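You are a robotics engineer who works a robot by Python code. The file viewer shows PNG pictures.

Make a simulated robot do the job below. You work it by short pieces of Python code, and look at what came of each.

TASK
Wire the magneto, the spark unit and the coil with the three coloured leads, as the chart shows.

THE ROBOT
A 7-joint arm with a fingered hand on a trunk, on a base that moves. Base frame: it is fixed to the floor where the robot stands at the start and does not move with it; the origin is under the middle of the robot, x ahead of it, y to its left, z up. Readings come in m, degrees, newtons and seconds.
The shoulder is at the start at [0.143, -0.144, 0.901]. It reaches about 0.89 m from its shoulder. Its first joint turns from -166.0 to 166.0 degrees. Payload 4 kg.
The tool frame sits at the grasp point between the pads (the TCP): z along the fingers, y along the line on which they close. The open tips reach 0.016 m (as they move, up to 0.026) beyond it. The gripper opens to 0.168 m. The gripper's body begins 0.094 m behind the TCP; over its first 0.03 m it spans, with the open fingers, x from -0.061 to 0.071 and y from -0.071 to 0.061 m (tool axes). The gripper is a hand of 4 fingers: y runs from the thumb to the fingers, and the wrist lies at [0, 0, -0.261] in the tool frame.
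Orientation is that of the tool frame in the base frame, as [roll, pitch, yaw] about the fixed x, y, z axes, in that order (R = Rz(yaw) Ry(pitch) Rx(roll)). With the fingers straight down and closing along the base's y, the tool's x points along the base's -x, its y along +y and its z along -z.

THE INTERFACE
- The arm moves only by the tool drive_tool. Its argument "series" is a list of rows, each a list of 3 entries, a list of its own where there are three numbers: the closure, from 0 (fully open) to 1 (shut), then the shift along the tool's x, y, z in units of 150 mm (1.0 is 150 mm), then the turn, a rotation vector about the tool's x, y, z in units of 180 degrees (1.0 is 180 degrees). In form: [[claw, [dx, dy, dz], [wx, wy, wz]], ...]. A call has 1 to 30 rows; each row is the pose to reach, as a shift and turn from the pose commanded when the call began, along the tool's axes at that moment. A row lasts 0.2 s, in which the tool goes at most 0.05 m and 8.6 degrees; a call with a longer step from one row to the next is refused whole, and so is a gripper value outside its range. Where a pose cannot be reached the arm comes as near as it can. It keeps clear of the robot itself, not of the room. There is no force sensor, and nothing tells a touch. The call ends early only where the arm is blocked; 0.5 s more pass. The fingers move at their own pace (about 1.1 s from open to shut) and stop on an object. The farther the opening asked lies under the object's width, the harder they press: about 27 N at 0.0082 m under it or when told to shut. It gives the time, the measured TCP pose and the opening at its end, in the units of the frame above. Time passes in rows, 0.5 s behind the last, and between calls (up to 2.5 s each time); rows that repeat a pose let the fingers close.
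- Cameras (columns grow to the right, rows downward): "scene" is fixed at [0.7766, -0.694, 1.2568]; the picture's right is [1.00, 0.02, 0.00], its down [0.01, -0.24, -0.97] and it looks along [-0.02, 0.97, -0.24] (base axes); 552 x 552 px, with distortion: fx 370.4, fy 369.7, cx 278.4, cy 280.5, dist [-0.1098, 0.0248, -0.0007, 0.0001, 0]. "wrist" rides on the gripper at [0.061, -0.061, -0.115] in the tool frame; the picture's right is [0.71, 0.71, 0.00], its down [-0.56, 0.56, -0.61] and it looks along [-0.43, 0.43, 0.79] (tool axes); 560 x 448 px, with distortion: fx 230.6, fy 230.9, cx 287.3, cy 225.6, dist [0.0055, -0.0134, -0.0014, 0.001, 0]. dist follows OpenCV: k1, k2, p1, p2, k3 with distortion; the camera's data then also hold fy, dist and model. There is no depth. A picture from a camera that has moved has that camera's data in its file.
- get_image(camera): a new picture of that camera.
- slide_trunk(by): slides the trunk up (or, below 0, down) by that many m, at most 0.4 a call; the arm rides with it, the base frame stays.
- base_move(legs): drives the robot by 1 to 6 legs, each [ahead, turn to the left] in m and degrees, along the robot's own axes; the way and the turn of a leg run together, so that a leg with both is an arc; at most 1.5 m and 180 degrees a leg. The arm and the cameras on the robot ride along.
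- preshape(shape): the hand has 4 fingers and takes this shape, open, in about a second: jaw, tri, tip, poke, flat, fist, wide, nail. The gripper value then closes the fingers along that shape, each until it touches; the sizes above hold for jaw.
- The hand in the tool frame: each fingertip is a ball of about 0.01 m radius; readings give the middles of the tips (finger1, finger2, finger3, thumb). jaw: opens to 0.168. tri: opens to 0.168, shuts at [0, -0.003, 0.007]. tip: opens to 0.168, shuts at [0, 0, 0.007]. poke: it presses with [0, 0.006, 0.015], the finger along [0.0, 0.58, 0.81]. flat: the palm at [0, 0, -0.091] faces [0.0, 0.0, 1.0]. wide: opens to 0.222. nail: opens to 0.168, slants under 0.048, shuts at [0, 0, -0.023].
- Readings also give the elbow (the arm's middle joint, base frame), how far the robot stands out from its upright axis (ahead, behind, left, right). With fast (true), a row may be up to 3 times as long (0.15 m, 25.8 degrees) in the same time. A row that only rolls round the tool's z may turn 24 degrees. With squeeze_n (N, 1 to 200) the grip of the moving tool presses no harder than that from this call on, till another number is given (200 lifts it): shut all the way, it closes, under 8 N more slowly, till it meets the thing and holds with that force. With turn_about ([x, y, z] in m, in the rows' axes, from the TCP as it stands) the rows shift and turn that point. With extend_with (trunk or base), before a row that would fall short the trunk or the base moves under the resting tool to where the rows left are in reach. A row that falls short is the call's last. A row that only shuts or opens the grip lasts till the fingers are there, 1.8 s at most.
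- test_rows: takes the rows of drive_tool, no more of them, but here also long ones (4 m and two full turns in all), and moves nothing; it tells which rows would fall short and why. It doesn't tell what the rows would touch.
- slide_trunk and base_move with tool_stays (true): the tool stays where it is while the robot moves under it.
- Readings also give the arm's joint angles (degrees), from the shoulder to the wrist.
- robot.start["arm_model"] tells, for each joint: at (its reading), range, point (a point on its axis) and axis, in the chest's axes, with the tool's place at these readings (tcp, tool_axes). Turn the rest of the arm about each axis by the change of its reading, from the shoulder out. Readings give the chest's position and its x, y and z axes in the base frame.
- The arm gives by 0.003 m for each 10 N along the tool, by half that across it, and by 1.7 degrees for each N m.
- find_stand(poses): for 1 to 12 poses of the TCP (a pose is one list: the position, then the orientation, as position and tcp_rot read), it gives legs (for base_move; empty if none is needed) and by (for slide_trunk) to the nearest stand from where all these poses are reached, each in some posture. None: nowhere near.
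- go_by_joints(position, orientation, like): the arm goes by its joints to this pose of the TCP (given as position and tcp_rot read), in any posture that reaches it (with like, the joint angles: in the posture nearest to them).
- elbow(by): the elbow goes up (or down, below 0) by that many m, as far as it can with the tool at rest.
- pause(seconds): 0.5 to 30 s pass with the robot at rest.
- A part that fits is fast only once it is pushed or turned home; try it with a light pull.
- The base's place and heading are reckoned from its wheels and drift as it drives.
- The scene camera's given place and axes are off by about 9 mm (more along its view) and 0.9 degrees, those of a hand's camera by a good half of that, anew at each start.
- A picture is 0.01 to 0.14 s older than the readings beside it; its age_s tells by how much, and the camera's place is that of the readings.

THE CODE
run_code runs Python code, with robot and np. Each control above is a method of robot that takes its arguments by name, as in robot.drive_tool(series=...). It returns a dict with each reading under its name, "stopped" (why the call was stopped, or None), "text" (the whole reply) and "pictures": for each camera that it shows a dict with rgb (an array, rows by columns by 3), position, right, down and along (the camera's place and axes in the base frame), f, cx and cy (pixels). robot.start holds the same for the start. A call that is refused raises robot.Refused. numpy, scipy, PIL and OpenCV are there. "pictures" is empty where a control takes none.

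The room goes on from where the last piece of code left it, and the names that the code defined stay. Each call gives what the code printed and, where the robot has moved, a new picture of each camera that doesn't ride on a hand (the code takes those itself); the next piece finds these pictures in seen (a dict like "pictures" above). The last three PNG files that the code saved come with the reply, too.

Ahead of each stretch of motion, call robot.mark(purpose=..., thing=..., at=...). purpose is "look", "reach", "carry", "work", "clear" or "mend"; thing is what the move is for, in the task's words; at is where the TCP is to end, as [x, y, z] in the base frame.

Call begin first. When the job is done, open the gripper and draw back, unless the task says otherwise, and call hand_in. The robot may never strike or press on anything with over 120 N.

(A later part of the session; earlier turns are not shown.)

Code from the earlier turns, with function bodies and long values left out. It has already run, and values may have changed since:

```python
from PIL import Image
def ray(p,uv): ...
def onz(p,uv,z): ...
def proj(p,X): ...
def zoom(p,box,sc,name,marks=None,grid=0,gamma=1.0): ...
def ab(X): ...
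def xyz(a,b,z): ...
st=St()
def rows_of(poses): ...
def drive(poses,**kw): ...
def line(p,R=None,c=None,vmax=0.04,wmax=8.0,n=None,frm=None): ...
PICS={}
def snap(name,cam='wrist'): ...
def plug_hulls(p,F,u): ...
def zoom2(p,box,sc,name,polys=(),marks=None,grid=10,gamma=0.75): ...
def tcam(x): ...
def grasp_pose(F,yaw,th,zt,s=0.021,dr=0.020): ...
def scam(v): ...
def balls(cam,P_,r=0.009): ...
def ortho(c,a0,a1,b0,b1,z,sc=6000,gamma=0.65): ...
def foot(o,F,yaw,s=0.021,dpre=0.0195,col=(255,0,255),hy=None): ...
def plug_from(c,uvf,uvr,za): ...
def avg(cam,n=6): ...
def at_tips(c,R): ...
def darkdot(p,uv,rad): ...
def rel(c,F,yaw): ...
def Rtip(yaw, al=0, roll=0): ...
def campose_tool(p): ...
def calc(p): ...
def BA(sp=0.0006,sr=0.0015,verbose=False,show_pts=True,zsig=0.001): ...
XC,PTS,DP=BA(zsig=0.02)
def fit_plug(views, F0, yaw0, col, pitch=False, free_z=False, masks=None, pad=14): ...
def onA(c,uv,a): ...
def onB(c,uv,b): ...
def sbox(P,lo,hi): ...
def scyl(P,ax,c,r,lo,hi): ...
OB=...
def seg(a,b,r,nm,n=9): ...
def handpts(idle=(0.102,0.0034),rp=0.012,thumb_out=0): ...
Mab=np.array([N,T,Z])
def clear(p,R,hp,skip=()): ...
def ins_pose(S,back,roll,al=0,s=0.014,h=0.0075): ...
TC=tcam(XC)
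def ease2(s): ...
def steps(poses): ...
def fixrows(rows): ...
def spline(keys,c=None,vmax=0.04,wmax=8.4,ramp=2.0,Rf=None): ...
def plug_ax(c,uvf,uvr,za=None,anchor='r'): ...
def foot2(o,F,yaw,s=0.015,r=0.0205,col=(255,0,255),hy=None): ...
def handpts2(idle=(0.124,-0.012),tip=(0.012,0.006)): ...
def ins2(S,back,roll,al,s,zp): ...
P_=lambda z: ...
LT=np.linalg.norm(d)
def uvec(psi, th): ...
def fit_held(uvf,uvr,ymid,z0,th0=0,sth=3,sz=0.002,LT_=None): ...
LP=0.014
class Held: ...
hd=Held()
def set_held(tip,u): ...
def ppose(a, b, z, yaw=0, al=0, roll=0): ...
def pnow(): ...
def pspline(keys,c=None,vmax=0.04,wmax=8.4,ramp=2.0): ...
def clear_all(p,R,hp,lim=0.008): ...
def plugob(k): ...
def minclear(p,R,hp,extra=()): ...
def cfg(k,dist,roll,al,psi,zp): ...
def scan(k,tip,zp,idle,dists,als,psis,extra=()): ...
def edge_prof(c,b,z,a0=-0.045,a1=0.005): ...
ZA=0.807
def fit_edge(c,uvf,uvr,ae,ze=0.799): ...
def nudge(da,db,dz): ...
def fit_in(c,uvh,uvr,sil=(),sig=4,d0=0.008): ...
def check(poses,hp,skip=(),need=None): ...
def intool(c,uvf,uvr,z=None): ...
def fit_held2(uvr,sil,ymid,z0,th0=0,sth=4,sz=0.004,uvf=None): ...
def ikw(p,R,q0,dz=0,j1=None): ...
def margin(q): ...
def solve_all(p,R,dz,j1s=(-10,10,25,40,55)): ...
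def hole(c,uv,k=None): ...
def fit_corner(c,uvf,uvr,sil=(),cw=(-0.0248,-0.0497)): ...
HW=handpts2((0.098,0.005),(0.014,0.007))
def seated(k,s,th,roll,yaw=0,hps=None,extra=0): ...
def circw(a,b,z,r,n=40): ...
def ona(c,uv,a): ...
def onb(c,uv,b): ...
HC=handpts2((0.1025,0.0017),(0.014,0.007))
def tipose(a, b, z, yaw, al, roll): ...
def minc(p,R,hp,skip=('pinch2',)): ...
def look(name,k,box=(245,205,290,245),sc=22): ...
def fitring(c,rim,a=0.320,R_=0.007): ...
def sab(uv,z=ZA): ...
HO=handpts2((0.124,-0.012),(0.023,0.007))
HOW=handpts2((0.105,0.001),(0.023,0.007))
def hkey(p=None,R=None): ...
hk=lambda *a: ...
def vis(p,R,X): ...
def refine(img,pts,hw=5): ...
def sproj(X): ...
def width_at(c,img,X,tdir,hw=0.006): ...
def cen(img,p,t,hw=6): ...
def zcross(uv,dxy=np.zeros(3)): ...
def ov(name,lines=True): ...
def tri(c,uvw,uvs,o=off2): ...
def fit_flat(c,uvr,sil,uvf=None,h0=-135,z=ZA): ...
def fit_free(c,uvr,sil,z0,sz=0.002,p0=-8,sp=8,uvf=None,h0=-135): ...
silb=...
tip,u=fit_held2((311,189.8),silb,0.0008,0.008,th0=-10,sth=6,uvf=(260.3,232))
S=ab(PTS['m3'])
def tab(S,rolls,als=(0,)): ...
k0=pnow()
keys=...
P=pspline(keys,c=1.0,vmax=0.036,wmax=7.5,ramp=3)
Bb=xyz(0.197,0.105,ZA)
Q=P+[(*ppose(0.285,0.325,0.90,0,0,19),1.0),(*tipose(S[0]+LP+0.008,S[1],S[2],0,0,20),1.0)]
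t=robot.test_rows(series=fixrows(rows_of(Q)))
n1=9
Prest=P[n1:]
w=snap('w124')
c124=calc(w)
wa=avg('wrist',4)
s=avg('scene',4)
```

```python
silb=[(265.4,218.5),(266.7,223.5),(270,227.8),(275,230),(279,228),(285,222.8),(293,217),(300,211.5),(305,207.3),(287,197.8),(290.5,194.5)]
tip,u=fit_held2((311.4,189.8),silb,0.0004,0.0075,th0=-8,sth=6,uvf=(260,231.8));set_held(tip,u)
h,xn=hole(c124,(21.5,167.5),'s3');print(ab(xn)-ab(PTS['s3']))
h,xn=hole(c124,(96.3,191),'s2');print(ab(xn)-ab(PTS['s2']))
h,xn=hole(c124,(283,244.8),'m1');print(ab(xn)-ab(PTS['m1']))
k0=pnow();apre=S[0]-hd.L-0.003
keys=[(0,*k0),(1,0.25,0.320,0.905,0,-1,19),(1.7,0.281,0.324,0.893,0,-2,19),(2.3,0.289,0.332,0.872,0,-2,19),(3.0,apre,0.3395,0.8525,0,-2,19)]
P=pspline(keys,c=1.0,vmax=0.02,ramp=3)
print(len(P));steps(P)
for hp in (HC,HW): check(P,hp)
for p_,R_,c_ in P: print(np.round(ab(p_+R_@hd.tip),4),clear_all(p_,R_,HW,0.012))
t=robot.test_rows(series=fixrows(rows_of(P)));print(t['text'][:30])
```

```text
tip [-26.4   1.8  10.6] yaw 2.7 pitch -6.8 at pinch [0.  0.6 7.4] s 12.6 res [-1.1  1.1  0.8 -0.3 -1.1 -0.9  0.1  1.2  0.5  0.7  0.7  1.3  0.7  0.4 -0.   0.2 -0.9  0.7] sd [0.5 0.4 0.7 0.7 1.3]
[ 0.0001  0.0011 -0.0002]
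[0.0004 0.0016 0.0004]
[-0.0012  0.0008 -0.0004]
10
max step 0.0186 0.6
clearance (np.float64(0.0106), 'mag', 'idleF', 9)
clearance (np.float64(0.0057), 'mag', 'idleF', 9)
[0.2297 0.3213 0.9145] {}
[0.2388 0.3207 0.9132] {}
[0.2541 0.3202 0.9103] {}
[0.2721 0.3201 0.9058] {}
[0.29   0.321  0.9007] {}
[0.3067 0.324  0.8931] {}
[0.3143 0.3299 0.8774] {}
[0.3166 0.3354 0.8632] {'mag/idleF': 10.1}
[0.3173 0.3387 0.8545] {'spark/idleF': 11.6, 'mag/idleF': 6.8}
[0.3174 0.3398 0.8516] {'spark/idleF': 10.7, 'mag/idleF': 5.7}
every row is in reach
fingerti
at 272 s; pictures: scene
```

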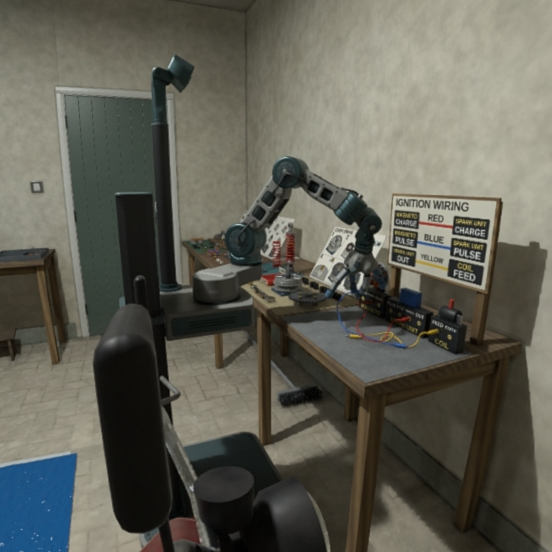

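```python
keys=[(0,*k0),(1,0.25,0.320,0.905,0,-1,19),(1.7,0.281,0.324,0.893,0,-2,19),(2.3,0.289,0.333,0.871,0,-2,19),(3.1,apre+0.0005,0.3415,0.8472,0,-2,19)]
P=pspline(keys,c=1.0,vmax=0.02,ramp=3);check(P,HW,need=0.002)
r=drive(P)
Hk=S+[0,0.0012,0.0005]
w,c125,wa=look('w125','m3')
s=avg('scene',4);zoom(s,(330,280,440,370),9,'c.png',gamma=0.7,grid=10)
```

```text
clearance (np.float64(0.0036), 'mag', 'idleF', 9)
t 273.9 stopped None pos [1.1009 0.5833 0.8545] ab [0.2902 0.3398 0.8545] rot [160.8, 3.6, -159.9] w 0.0084
  q [-30.1, 63.3, 48.0, 81.4, -31.7, 52.9, -94.5] tips [[0.1036, 0.0001, 0.0022], [-0.0002, 0.0131, 0.007], [-0.1047, 0.0002, 0.0022], [-0.0007, -0.0131, 0.0066]]
  err mm [-0.9  0.9  0.5] deg [ 0.08  0.11 -0.23]
pin [0.3171 0.343  0.8468] cmd pin [0.3179 0.3418 0.8463]
at 274 s; pictures: scene, a.png, b.png, c.png
```

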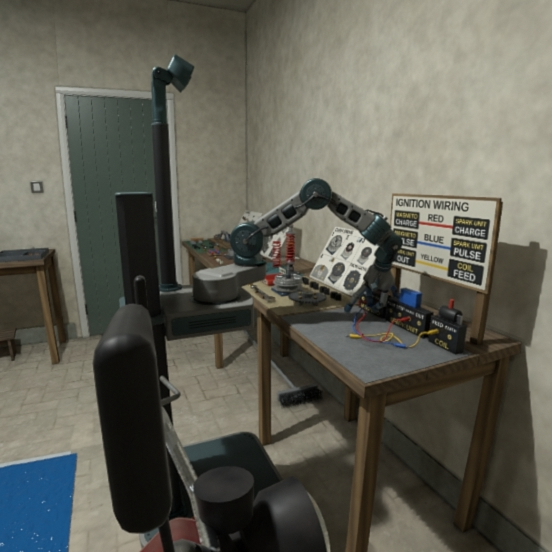

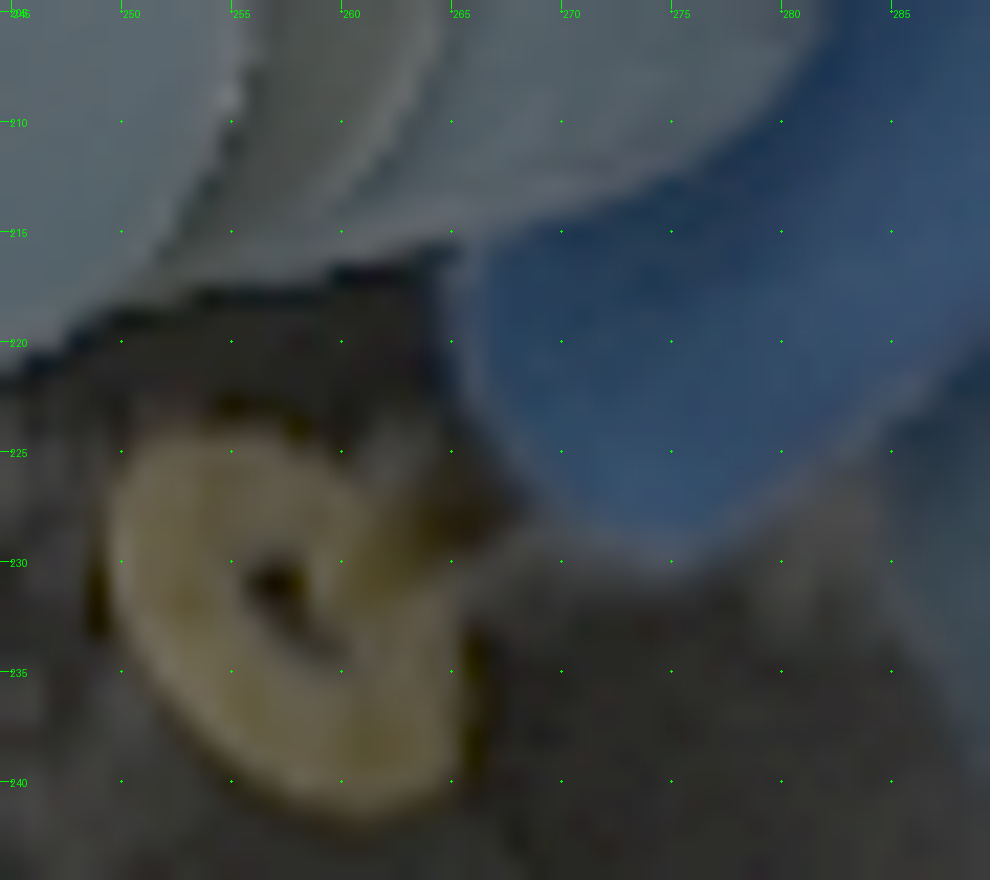

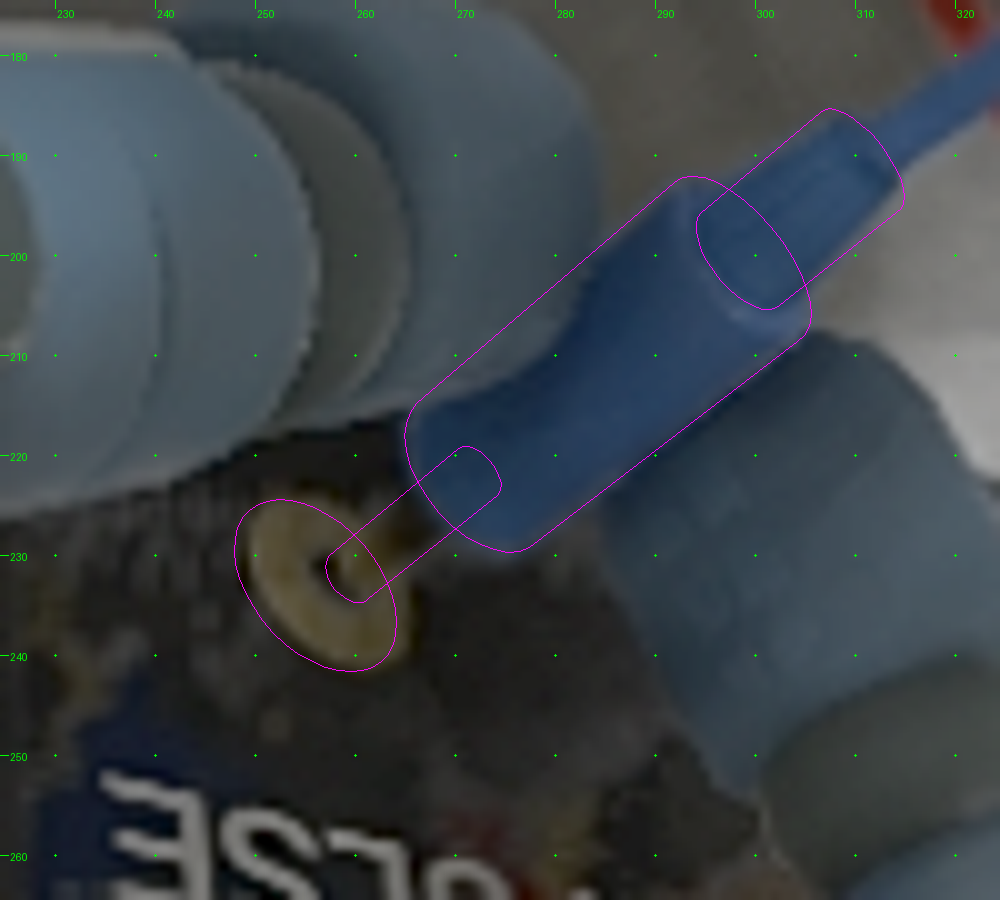

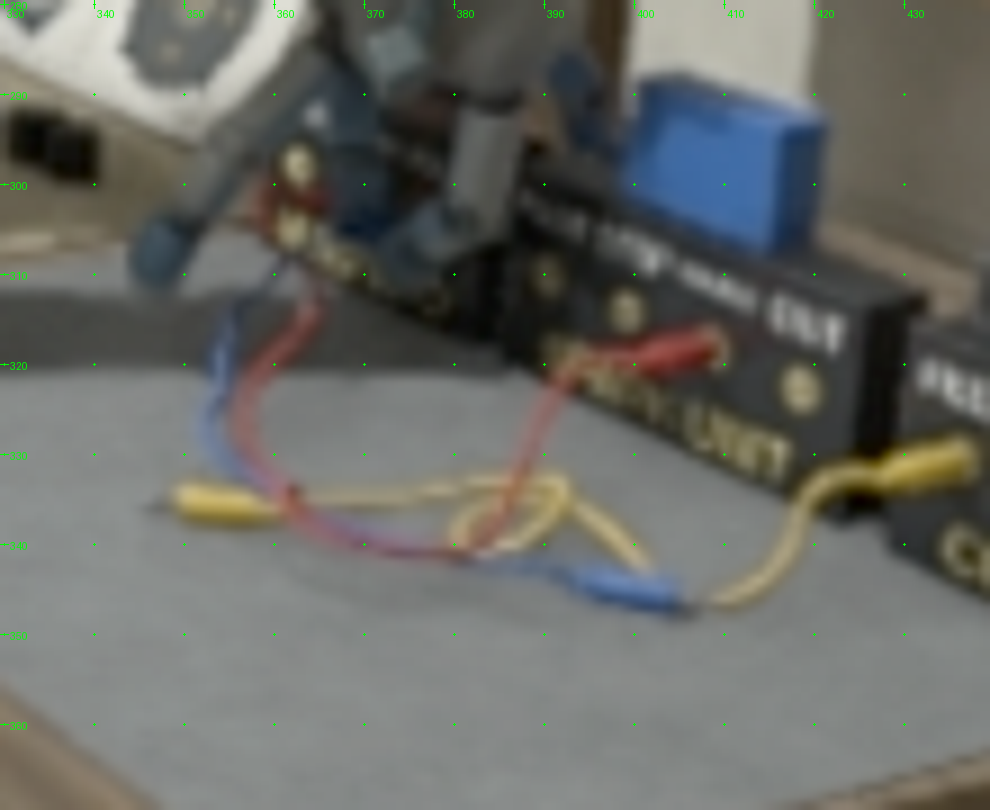

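```python
uvh=(257.7,232.6)
print('a=.3197',ab(ona(c125,uvh,0.3197)),'a=.319',ab(ona(c125,uvh,0.319)),'near',ab(hole(c125,uvh,'m3')[1]),'z',ab(onz(c125,uvh,0.8455)))
print('pin',ab(c125['t']+c125['Rtc']@hd.tip),proj(TC,hd.tip),(c125['Rtc']@hd.u)@Mab.T,'ray',ray(c125,uvh)@Mab.T)
w_=PICS['w125'];zoom(wa,(0,120,200,300),5,'a.png',gamma=0.6,grid=10,marks=proj(c125,[PTS['s1'],PTS['s2']]))
```

```text
a=.3197 [0.3197 0.3437 0.8452] a=.319 [0.319  0.3431 0.8458] near [0.3194 0.3435 0.8454] z [0.3194 0.3435 0.8455]
pin [0.3171 0.343  0.8468] [[259.4326 232.2301]] [ 0.9994  0.0085 -0.0334] ray [ 0.6194  0.546  -0.5641]
at 274 s; pictures: a.png
```

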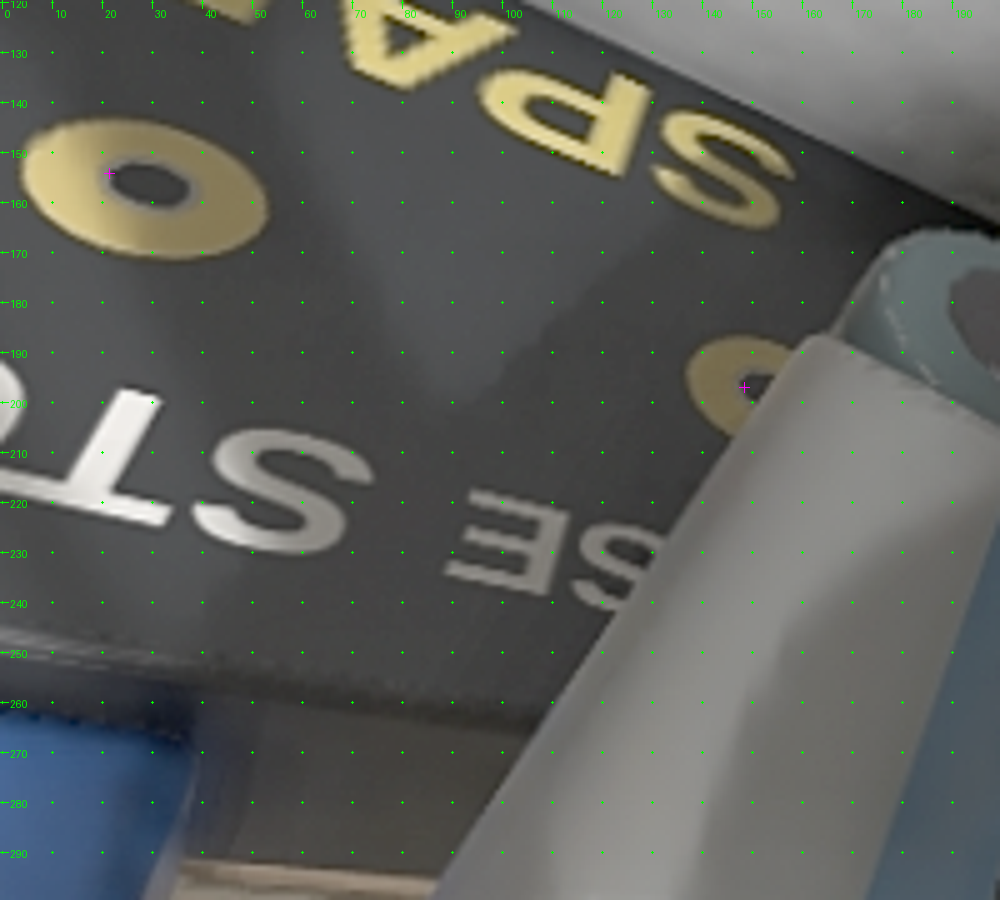

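```python
robot.mark(purpose='work',thing='blue lead, first plug into magneto PULSE',at=tipose(S[0]+LP,0.343,0.845,0,0,19)[0].tolist())
ct=ab(st.p+st.R@hd.tip)
p,R=tipose(ct[0]+0.0018,ct[1]+0.0006,ct[2]-0.0014,0,-1.3,19)
r=drive(line(p,R,1.0,n=2))
Hk=np.array([0.3197,0.3437,0.8452])
w,c126,wa=look('w126','m3')
```

```text
t 274.8 stopped None pos [1.103  0.5842 0.8533] ab [0.2925 0.3397 0.8533] rot [160.8, 4.0, -159.9] w 0.0084
  q [-30.5, 63.6, 47.9, 81.7, -31.2, 52.1, -94.9] tips [[0.1036, 0.0001, 0.0022], [-0.0002, 0.0131, 0.007], [-0.1047, 0.0002, 0.0022], [-0.0007, -0.0131, 0.0066]]
  err mm [-0.1  0.5  1. ] deg [-0.05  0.33  0.  ]
pin [0.3196 0.3435 0.8452] cmd pin [0.3197 0.3424 0.8449]
at 275 s; pictures: scene, a.png, b.png
```

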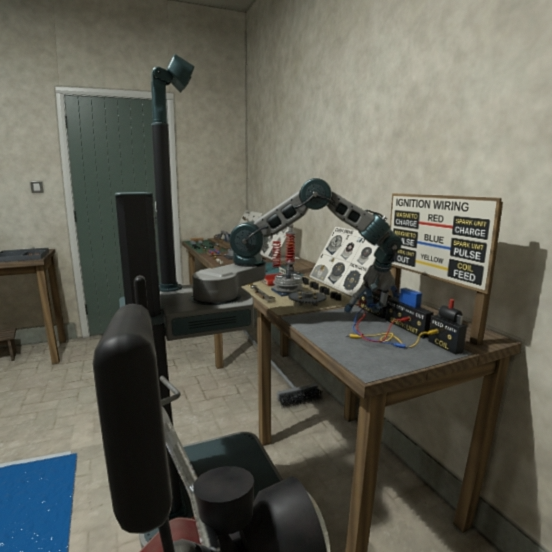

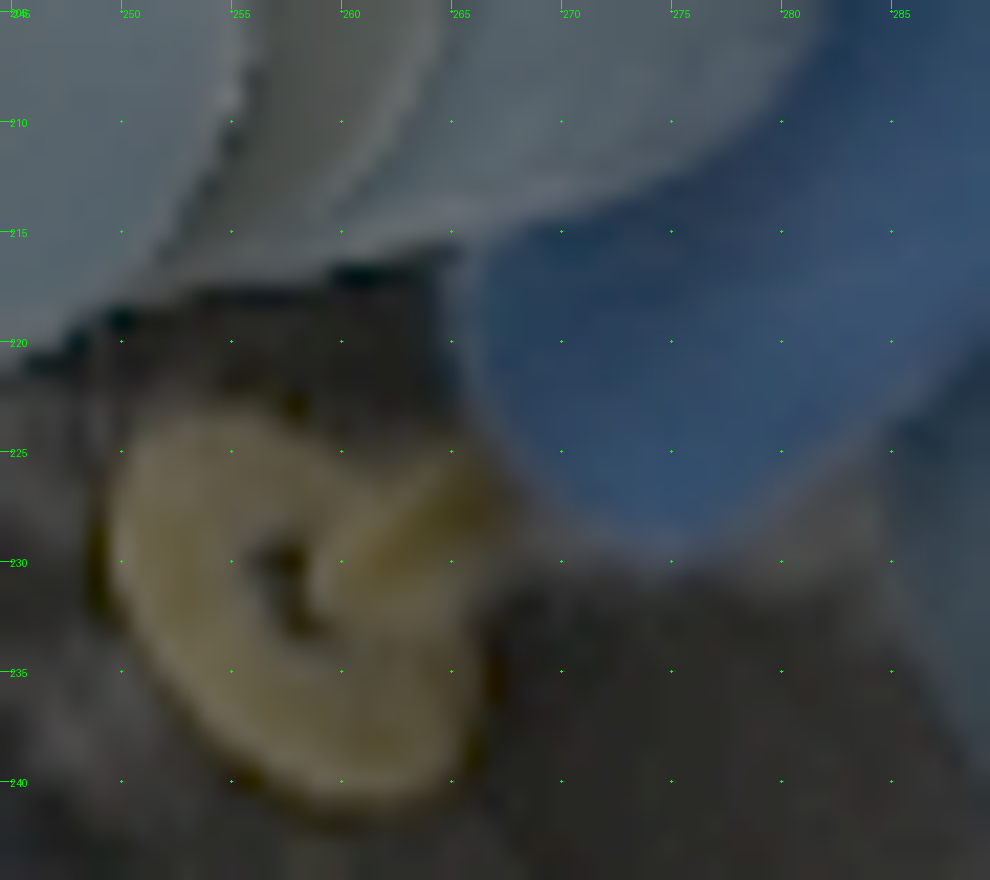

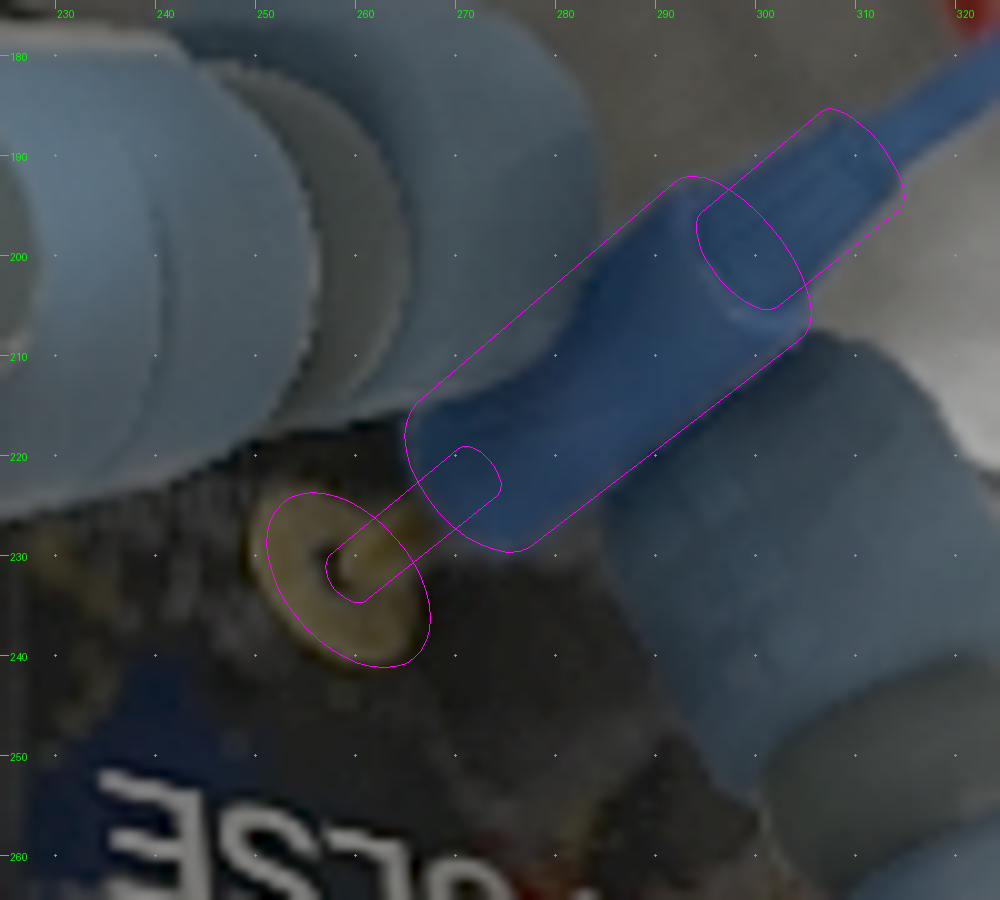

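```python
ct=ab(st.p+st.R@hd.tip)
p,R=tipose(ct[0]+0.008,ct[1]-0.0007,ct[2]-0.0002,0,-0.3,19)
pa,Ra=tipose(ct[0]+0.0012,ct[1]-0.0007,ct[2]-0.0002,0,-1.2,19)
P=[(pa,Ra,1.0)]+line(p,R,1.0,n=3,frm=(pa,Ra,1.0))
r=drive(P,squeeze_n=14)
w,c127,wa=look('w127','m3')
```

```text
t 276.1 stopped None pos [1.108  0.5862 0.8511] ab [0.2978 0.3395 0.8511] rot [160.8, 5.0, -160.3] w 0.0087
  q [-30.2, 63.2, 48.5, 81.2, -31.5, 51.1, -94.5] tips [[0.0987, -0.0003, 0.005], [0.0, 0.0129, 0.0058], [-0.0964, -0.001, 0.0053], [0.0001, -0.0129, 0.0057]]
  err mm [-2.5 -0.3 -0.5] deg [-0.1   0.26 -0.07]
pin [0.3242 0.3432 0.845 ] cmd pin [0.3277 0.3417 0.8447]
at 276 s; pictures: scene, a.png, b.png
```

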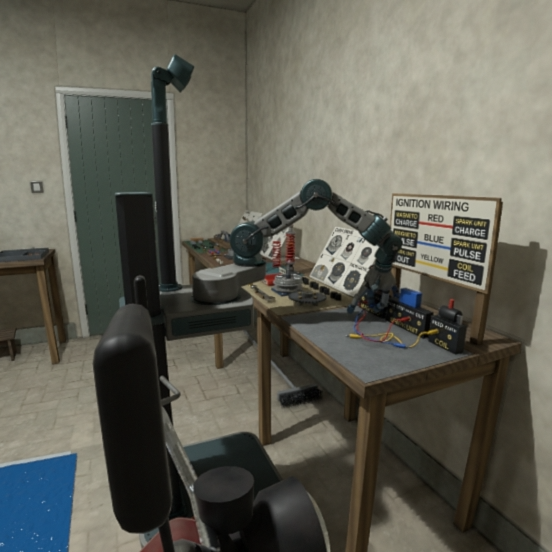

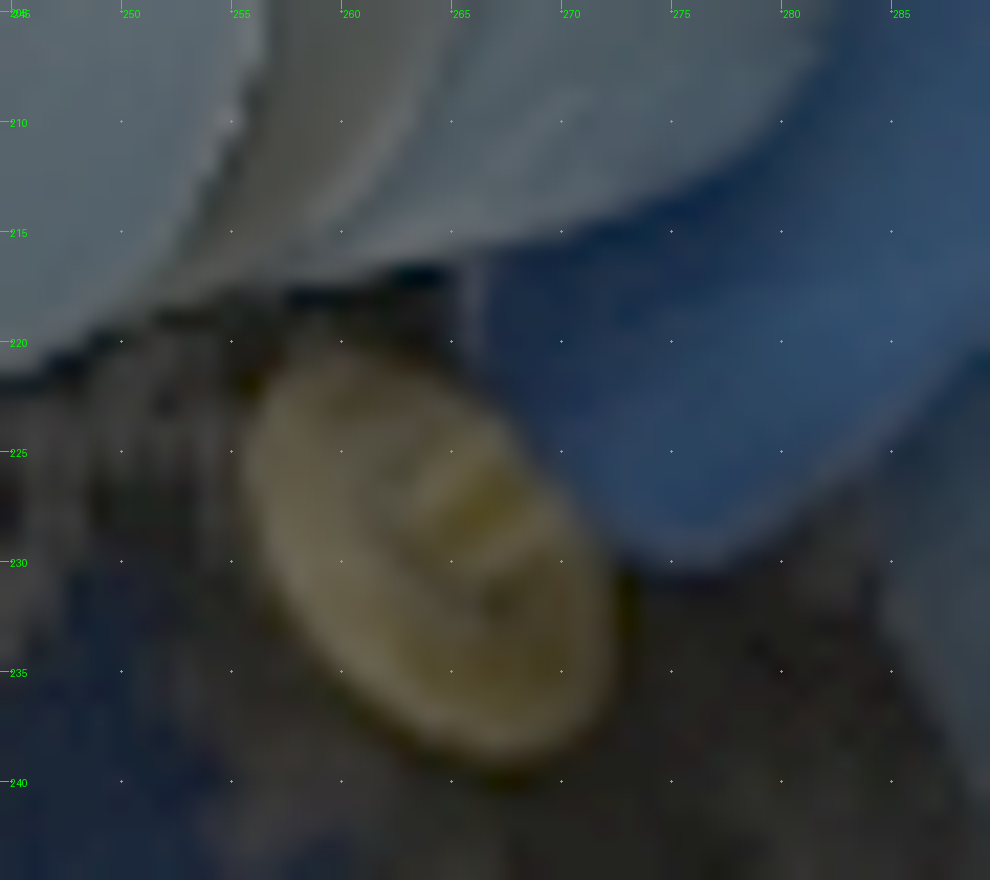

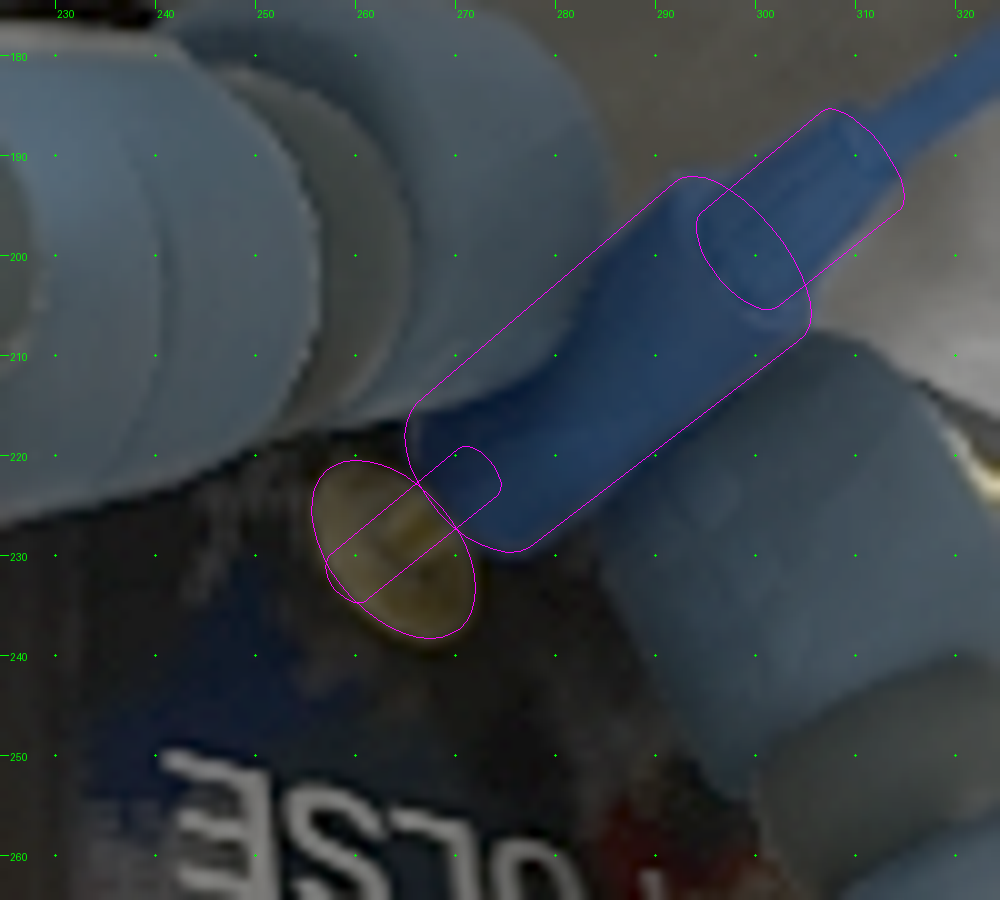

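```python
ct=ab(st.p+st.R@hd.tip)
p,R=tipose(ct[0]+0.0155,ct[1]+0.0006,ct[2]+0.0002,0,0,19.5)
r=drive(line(p,R,1.0,n=5),squeeze_n=17)
w,c128,wa=look('w128','m3',box=(255,200,300,240))
```

```text
t 277.4 stopped None pos [1.1162 0.5915 0.8515] ab [0.3075 0.3409 0.8515] rot [160.3, 4.8, -160.4] w 0.0098
  q [-28.2, 60.3, 50.1, 78.5, -32.8, 51.9, -92.2] tips [[0.0973, -0.0003, 0.0052], [-0.0003, 0.0123, 0.0054], [-0.0964, -0.001, 0.0053], [0.0002, -0.012, 0.0065]]
  err mm [-8.1 -1.9 -0.2] deg [-0.27  0.66 -0.03]
pin [0.3351 0.3442 0.8444] cmd pin [0.3432 0.3423 0.8449]
at 277 s; pictures: scene, a.png, b.png
```

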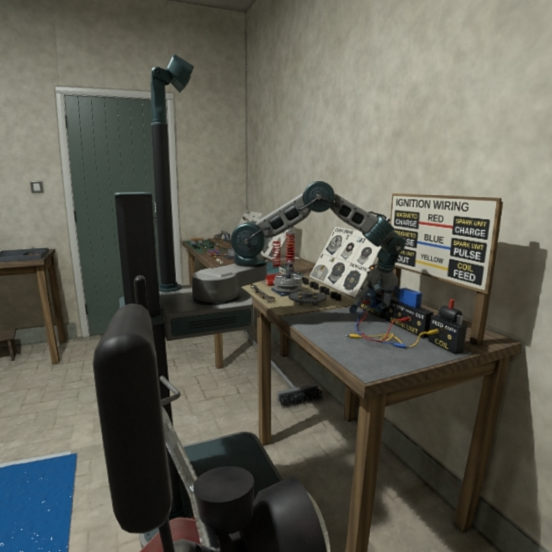

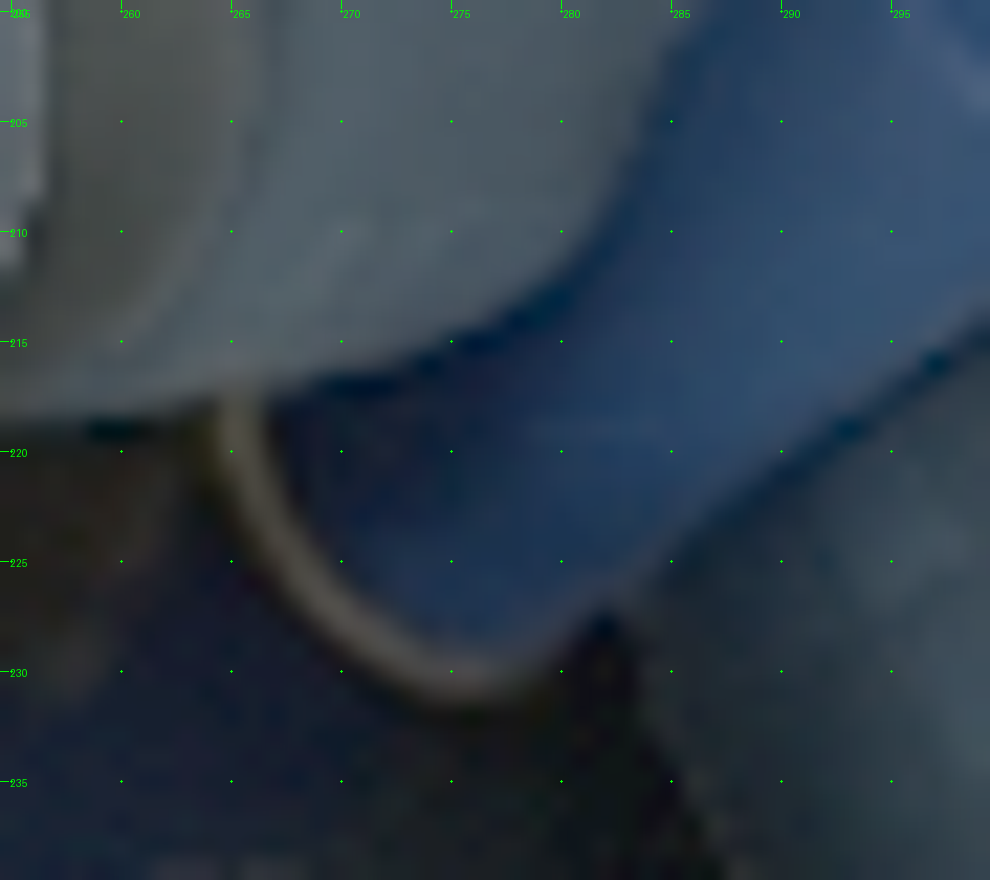

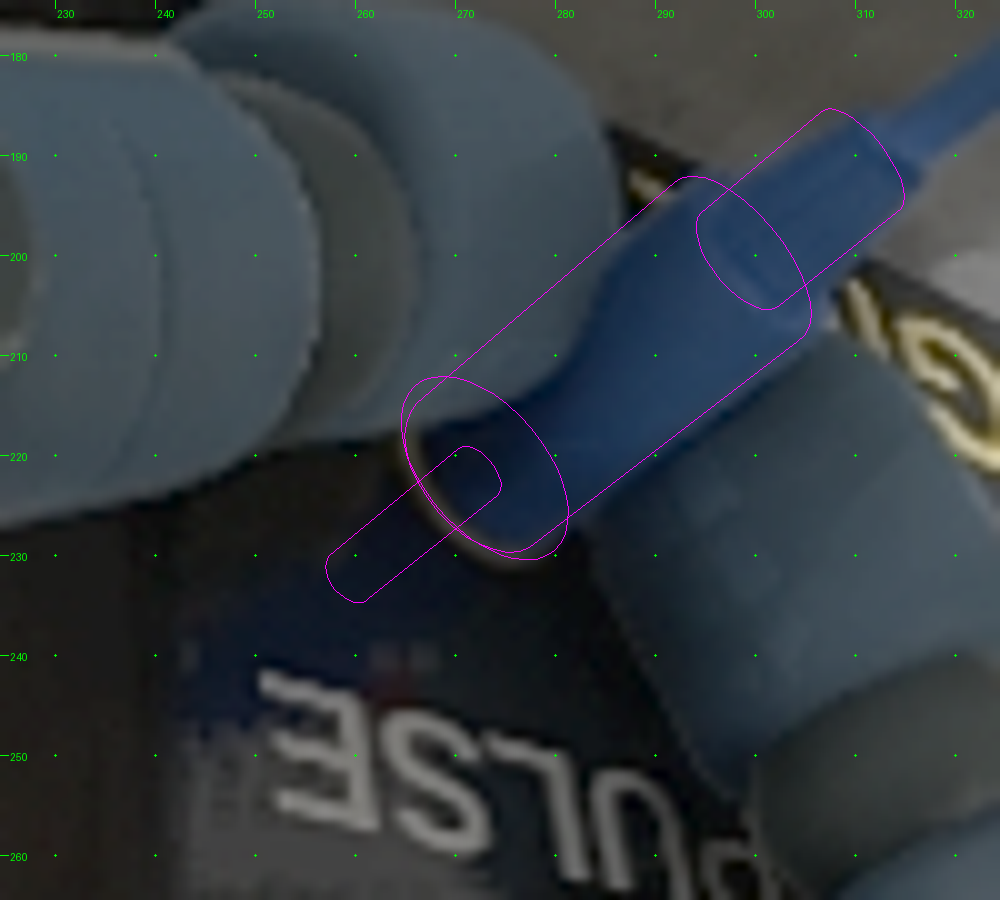

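```python
r=drive(line(nudge(-0.0122,0,0),n=4))
w,c129,wa=look('w129','m3',box=(255,200,300,240))
s=avg('scene',8);zoom(s,(335,305,435,365),10,'c.png',gamma=0.7,grid=10)
```

```text
t 278.4 stopped None pos [1.115  0.5902 0.8521] ab [0.3059 0.3402 0.8521] rot [160.5, 5.8, -160.4] w 0.0097
  q [-29.5, 62.3, 48.8, 80.7, -32.1, 50.3, -93.9] tips [[0.0973, -0.0003, 0.0052], [-0.0003, 0.0123, 0.0054], [-0.0964, -0.001, 0.0053], [0.0002, -0.012, 0.0065]]
  err mm [1.8 1.8 0.4] deg [-0.12 -0.35 -0.05]
pin [0.3333 0.3436 0.8458] cmd pin [0.331  0.3423 0.8449]
at 278 s; pictures: scene, a.png, b.png, c.png
```

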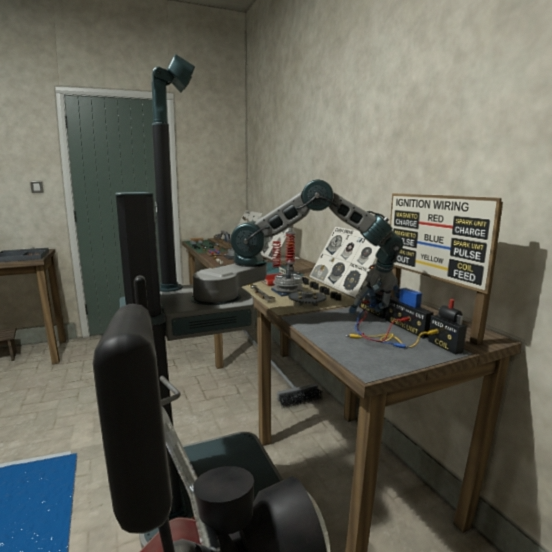

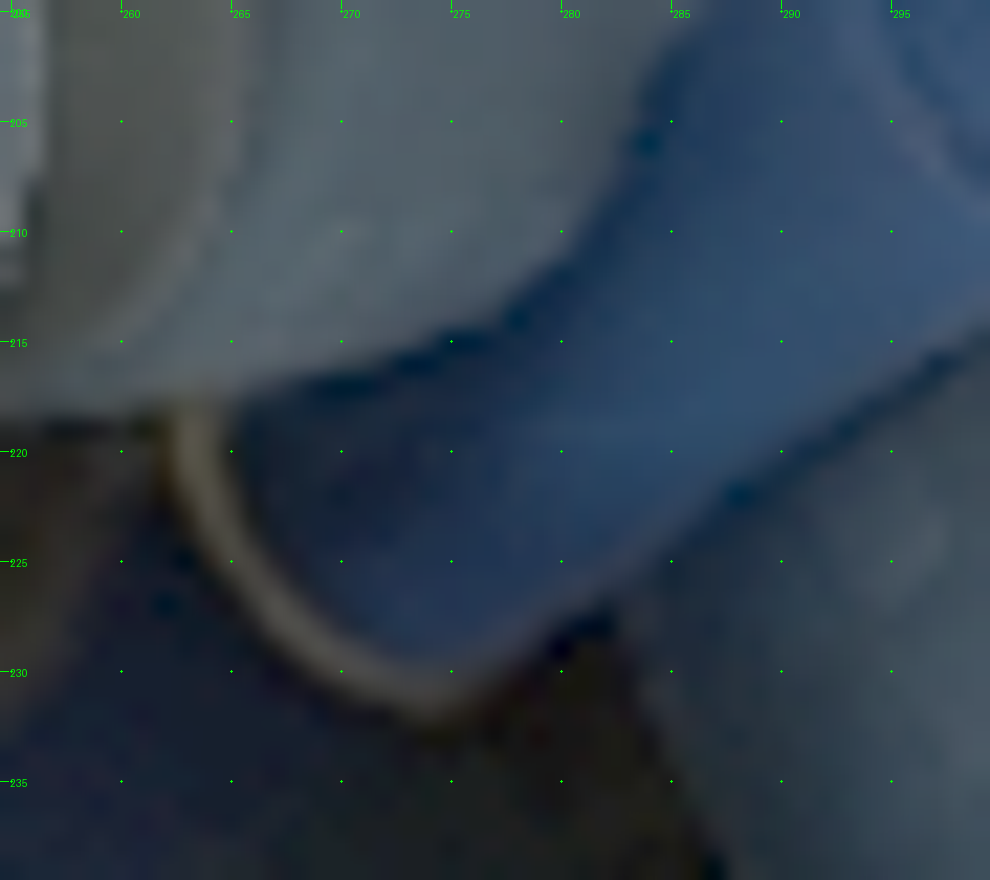

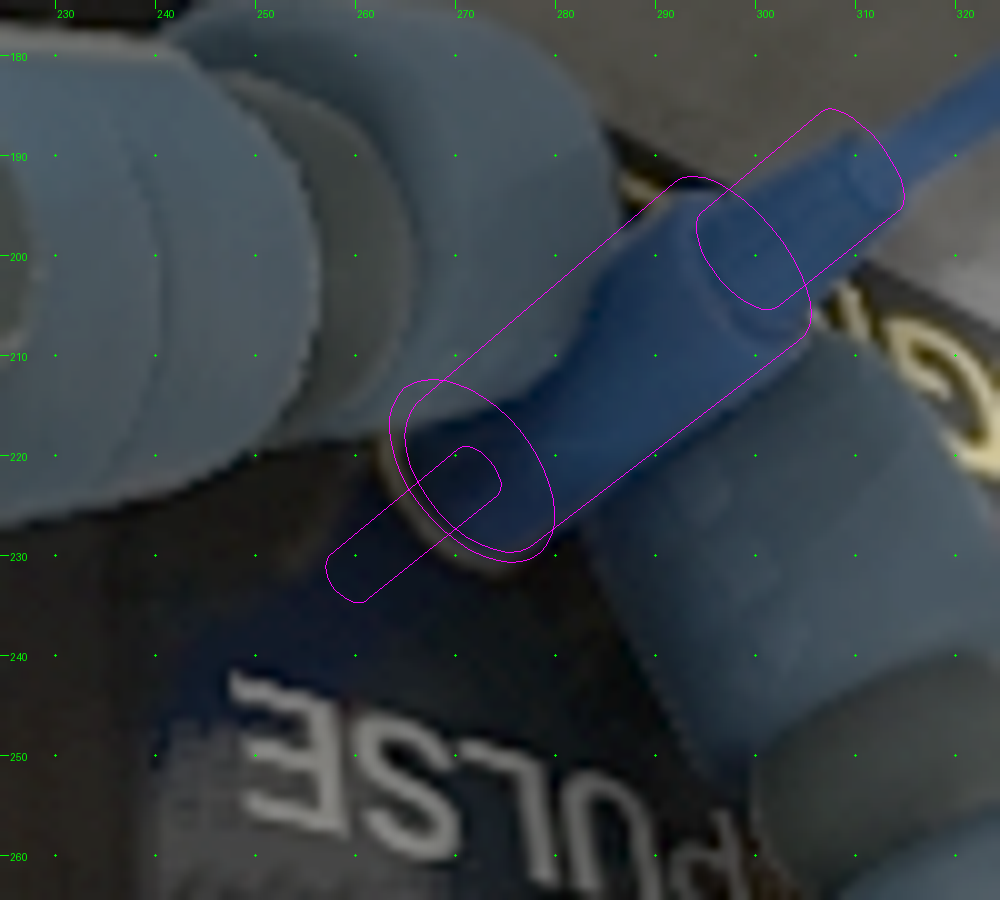

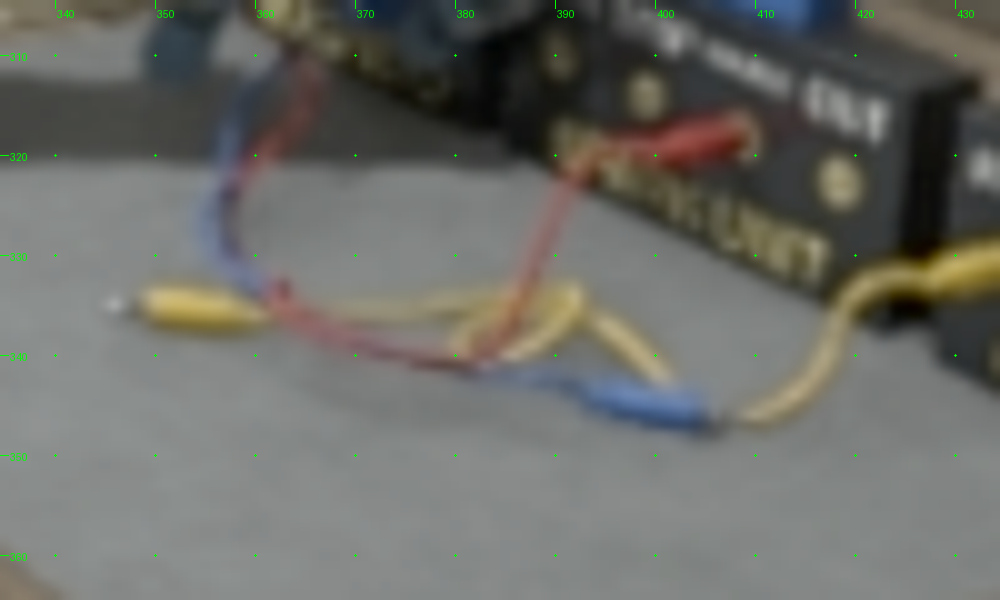

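```python
OB['m3p']=plugob('m3')
k0=hkey();kp=pnow();print(np.round(kp,4))
hk=lambda *a:hkey(*ppose(*a))
keys=[(0,k0[0]+0.0012,k0[1]+0.0005,*k0[2:]),(0.6,*hk(0.302,0.337,0.862,0,0,19.5)),(1.3,*hk(0.294,0.327,0.888,0,0,19)),(1.9,*hk(0.262,0.320,0.905,0,0,19)),(2.7,0.19,0.295,0.92,-6,5,15),(3.7,0.16,0.205,0.925,-35,2,7),(5.1,0.19,0.075,0.892,-75,0,0)]
P=spline(keys,c=0.86,vmax=0.035,ramp=2.5);print(len(P));steps(P)
for hp in (HO,HOW): check(P,hp,skip=('m3p',),need=0.002)
for p_,R_,c_ in P: 
    o=clear_all(p_,R_,HO,0.012)
    if o:print(np.round(ab(p_),3),o)
print(vis(*P[-1][:2],[xyz(0.197,0.105,ZA),xyz(0.212,0.058,ZA),xyz(0.1,0.22,ZA)]))
t=robot.test_rows(series=fixrows(rows_of(P)));assert 'every row' in t['text']
robot.mark(purpose='clear',thing='blue lead, first plug (seated)',at=P[4][0].tolist())
pp=xyz(*keys[0][1:4])
r=drive([(pp,st.R,1.0),(pp,st.R,0.86),(pp,st.R,0.86)],squeeze_n=12)
assert r['width']>0.02
r=drive(P[:5]);Prest=P[5:]
w=snap('w130');c130=calc(w);Image.fromarray((255*(w['rgb']/255.)**0.7).astype(np.uint8)).resize((1120,896),Image.BICUBIC).save('a.png')
```

```text
[ 0.3044  0.3423  0.8449 -0.     -0.     19.5   ]
17
max step 0.0332 7.5
clearance (np.float64(0.0040999999999999995), 'mag', 'pinch2', 0)
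clearance (np.float64(0.0040999999999999995), 'mag', 'pinch2', 0)
[0.304 0.338 0.858] {'spark/pinch1': 11.5, 'spark/pinch2': 7.9, 'mag/pinch2': 4.1, 'm3p/pinch2': 6.9}
[0.299 0.331 0.876] {'spark/pinch2': 11.1, 'mag/pinch2': 8.2}
[[ 319.2352  151.1454]
 [ 281.5124  188.6834]
 [ 434.2238 -102.9023]]
t 280.0 stopped None pos [1.1133 0.5896 0.8527] ab [0.3041 0.3404 0.8527] rot [160.5, 5.4, -160.4] w 0.0252
  q [-29.4, 62.2, 48.9, 80.7, -32.2, 50.7, -93.8] tips [[0.123, 0.0004, -0.0119], [0.0001, 0.0207, 0.0054], [-0.1231, 0.0, -0.0111], [0.0003, -0.0228, 0.0055]]
  err mm [-0.8  0.3  1. ] deg [-0.25  0.03 -0.05]
t 281.5 stopped None pos [1.05   0.5272 0.916 ] ab [0.2207 0.3097 0.916 ] rot [162.1, 5.3, -161.3] w 0.0254
  q [-33.7, 76.0, 31.5, 95.8, -31.7, 55.3, -101.6] tips [[0.1237, 0.0001, -0.0125], [0.0001, 0.0207, 0.0054], [-0.1241, 0.0003, -0.013], [0.0003, -0.0228, 0.0055]]
  err mm [-2.4  0.4 -0.8] deg [ 0.16  0.08 -0.24]
at 281 s; pictures: scene, a.png
```

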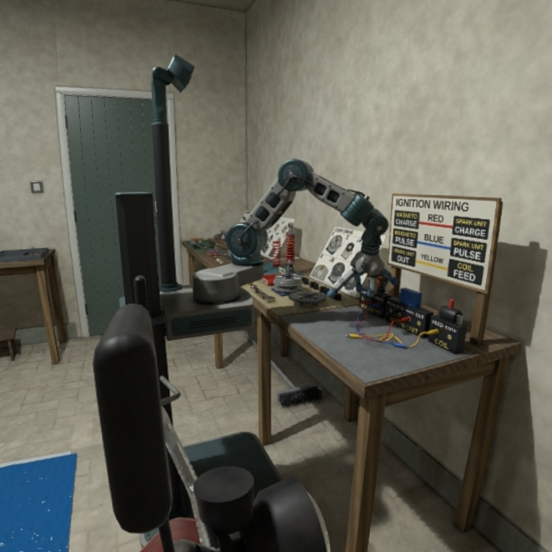

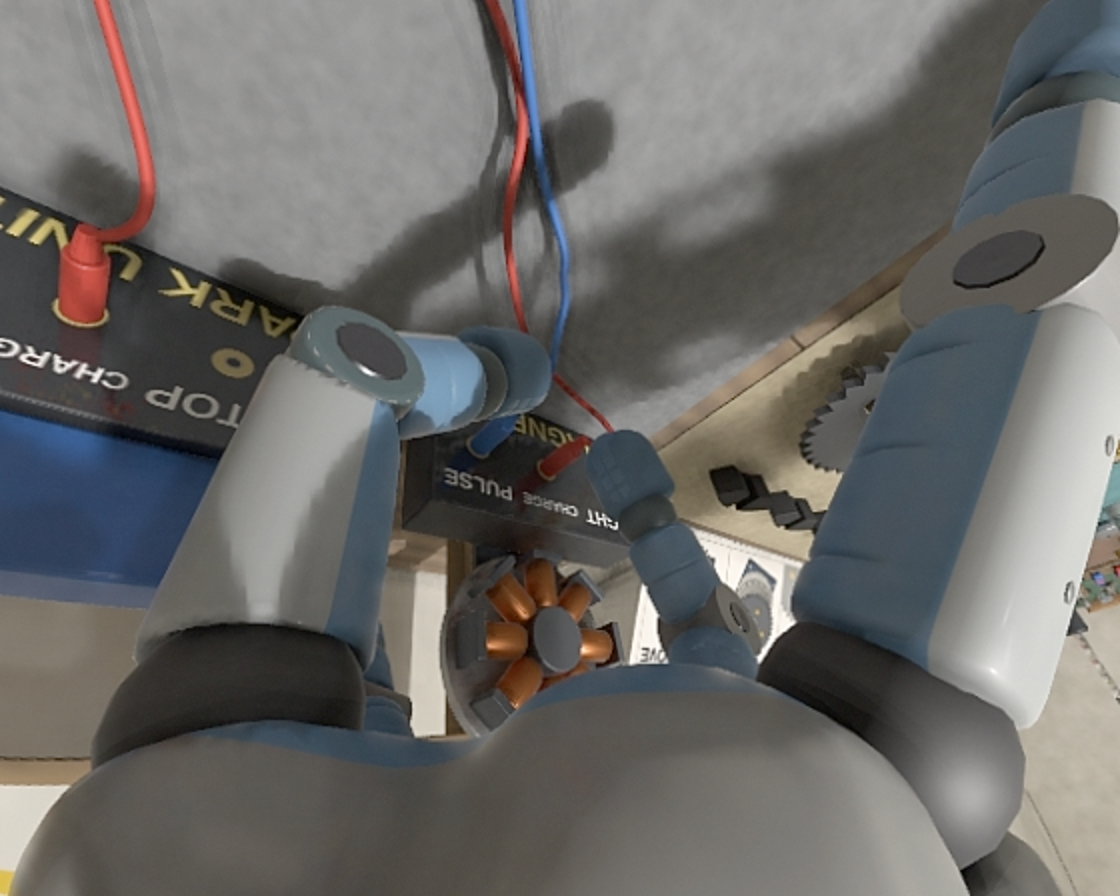

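```python
print([np.round(hkey(p_,R_),2).tolist()[:4] for p_,R_,c_ in Prest])
i=int(np.argmin([abs(ab(p_)[1]-0.15) for p_,R_,c_ in Prest]))
r=drive(Prest[:i+1])
w=snap('w131');c131=calc(w);Image.fromarray(w['rgb']).resize((1120,896),Image.BICUBIC).save('a.png')
im,d,px,sc=ortho(c131,0.06,0.30,0.04,0.32,ZA,sc=3600);im.save('b.png')
r=drive(Prest[i+1:])
w=snap('w132');c132=calc(w);wa=avg('wrist',4);c132['rgb']=wa['rgb']
im,d,px,sc=ortho(c132,0.10,0.26,0.02,0.21,ZA,sc=5500);im.save('c.png')
```

```text
[[0.19, 0.3, 0.92, -5.72], [0.18, 0.27, 0.92, -11.78], [0.17, 0.25, 0.92, -19.07], [0.16, 0.23, 0.92, -26.48], [0.16, 0.21, 0.92, -33.9], [0.16, 0.19, 0.92, -41.22], [0.16, 0.16, 0.92, -48.51], [0.17, 0.14, 0.91, -55.73], [0.17, 0.12, 0.91, -62.86], [0.18, 0.09, 0.9, -69.51], [0.19, 0.08, 0.89, -73.64], [0.19, 0.07, 0.89, -75.0]]
t 283.5 stopped None pos [1.0712 0.3483 0.914 ] ab [0.1661 0.138  0.914 ] rot [177.3, 0.7, 148.3] w 0.0254
  q [-28.3, 78.6, 33.8, 88.4, -4.9, 56.8, -80.0] tips [[0.1237, 0.0001, -0.0125], [0.0001, 0.0207, 0.0054], [-0.1241, 0.0003, -0.013], [0.0003, -0.0228, 0.0055]]
  err mm [-0.2 -0.5 -1. ] deg [-0.13  0.09 -0.33]
t 284.9 stopped None pos [1.1155 0.3006 0.892 ] ab [0.1867 0.0763 0.892 ] rot [-179.9, -0.2, 129.2] w 0.0254
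  q [-19.0, 68.9, 44.8, 73.7, 0.0, 61.8, -64.7] tips [[0.1237, 0.0001, -0.0125], [0.0001, 0.0207, 0.0054], [-0.1241, 0.0003, -0.013], [0.0003, -0.0228, 0.0055]]
  err mm [-3.5 -0.2  0. ] deg [ 0.09  0.2  -0.2 ]
at 285 s; pictures: scene, a.png, b.png, c.png
```

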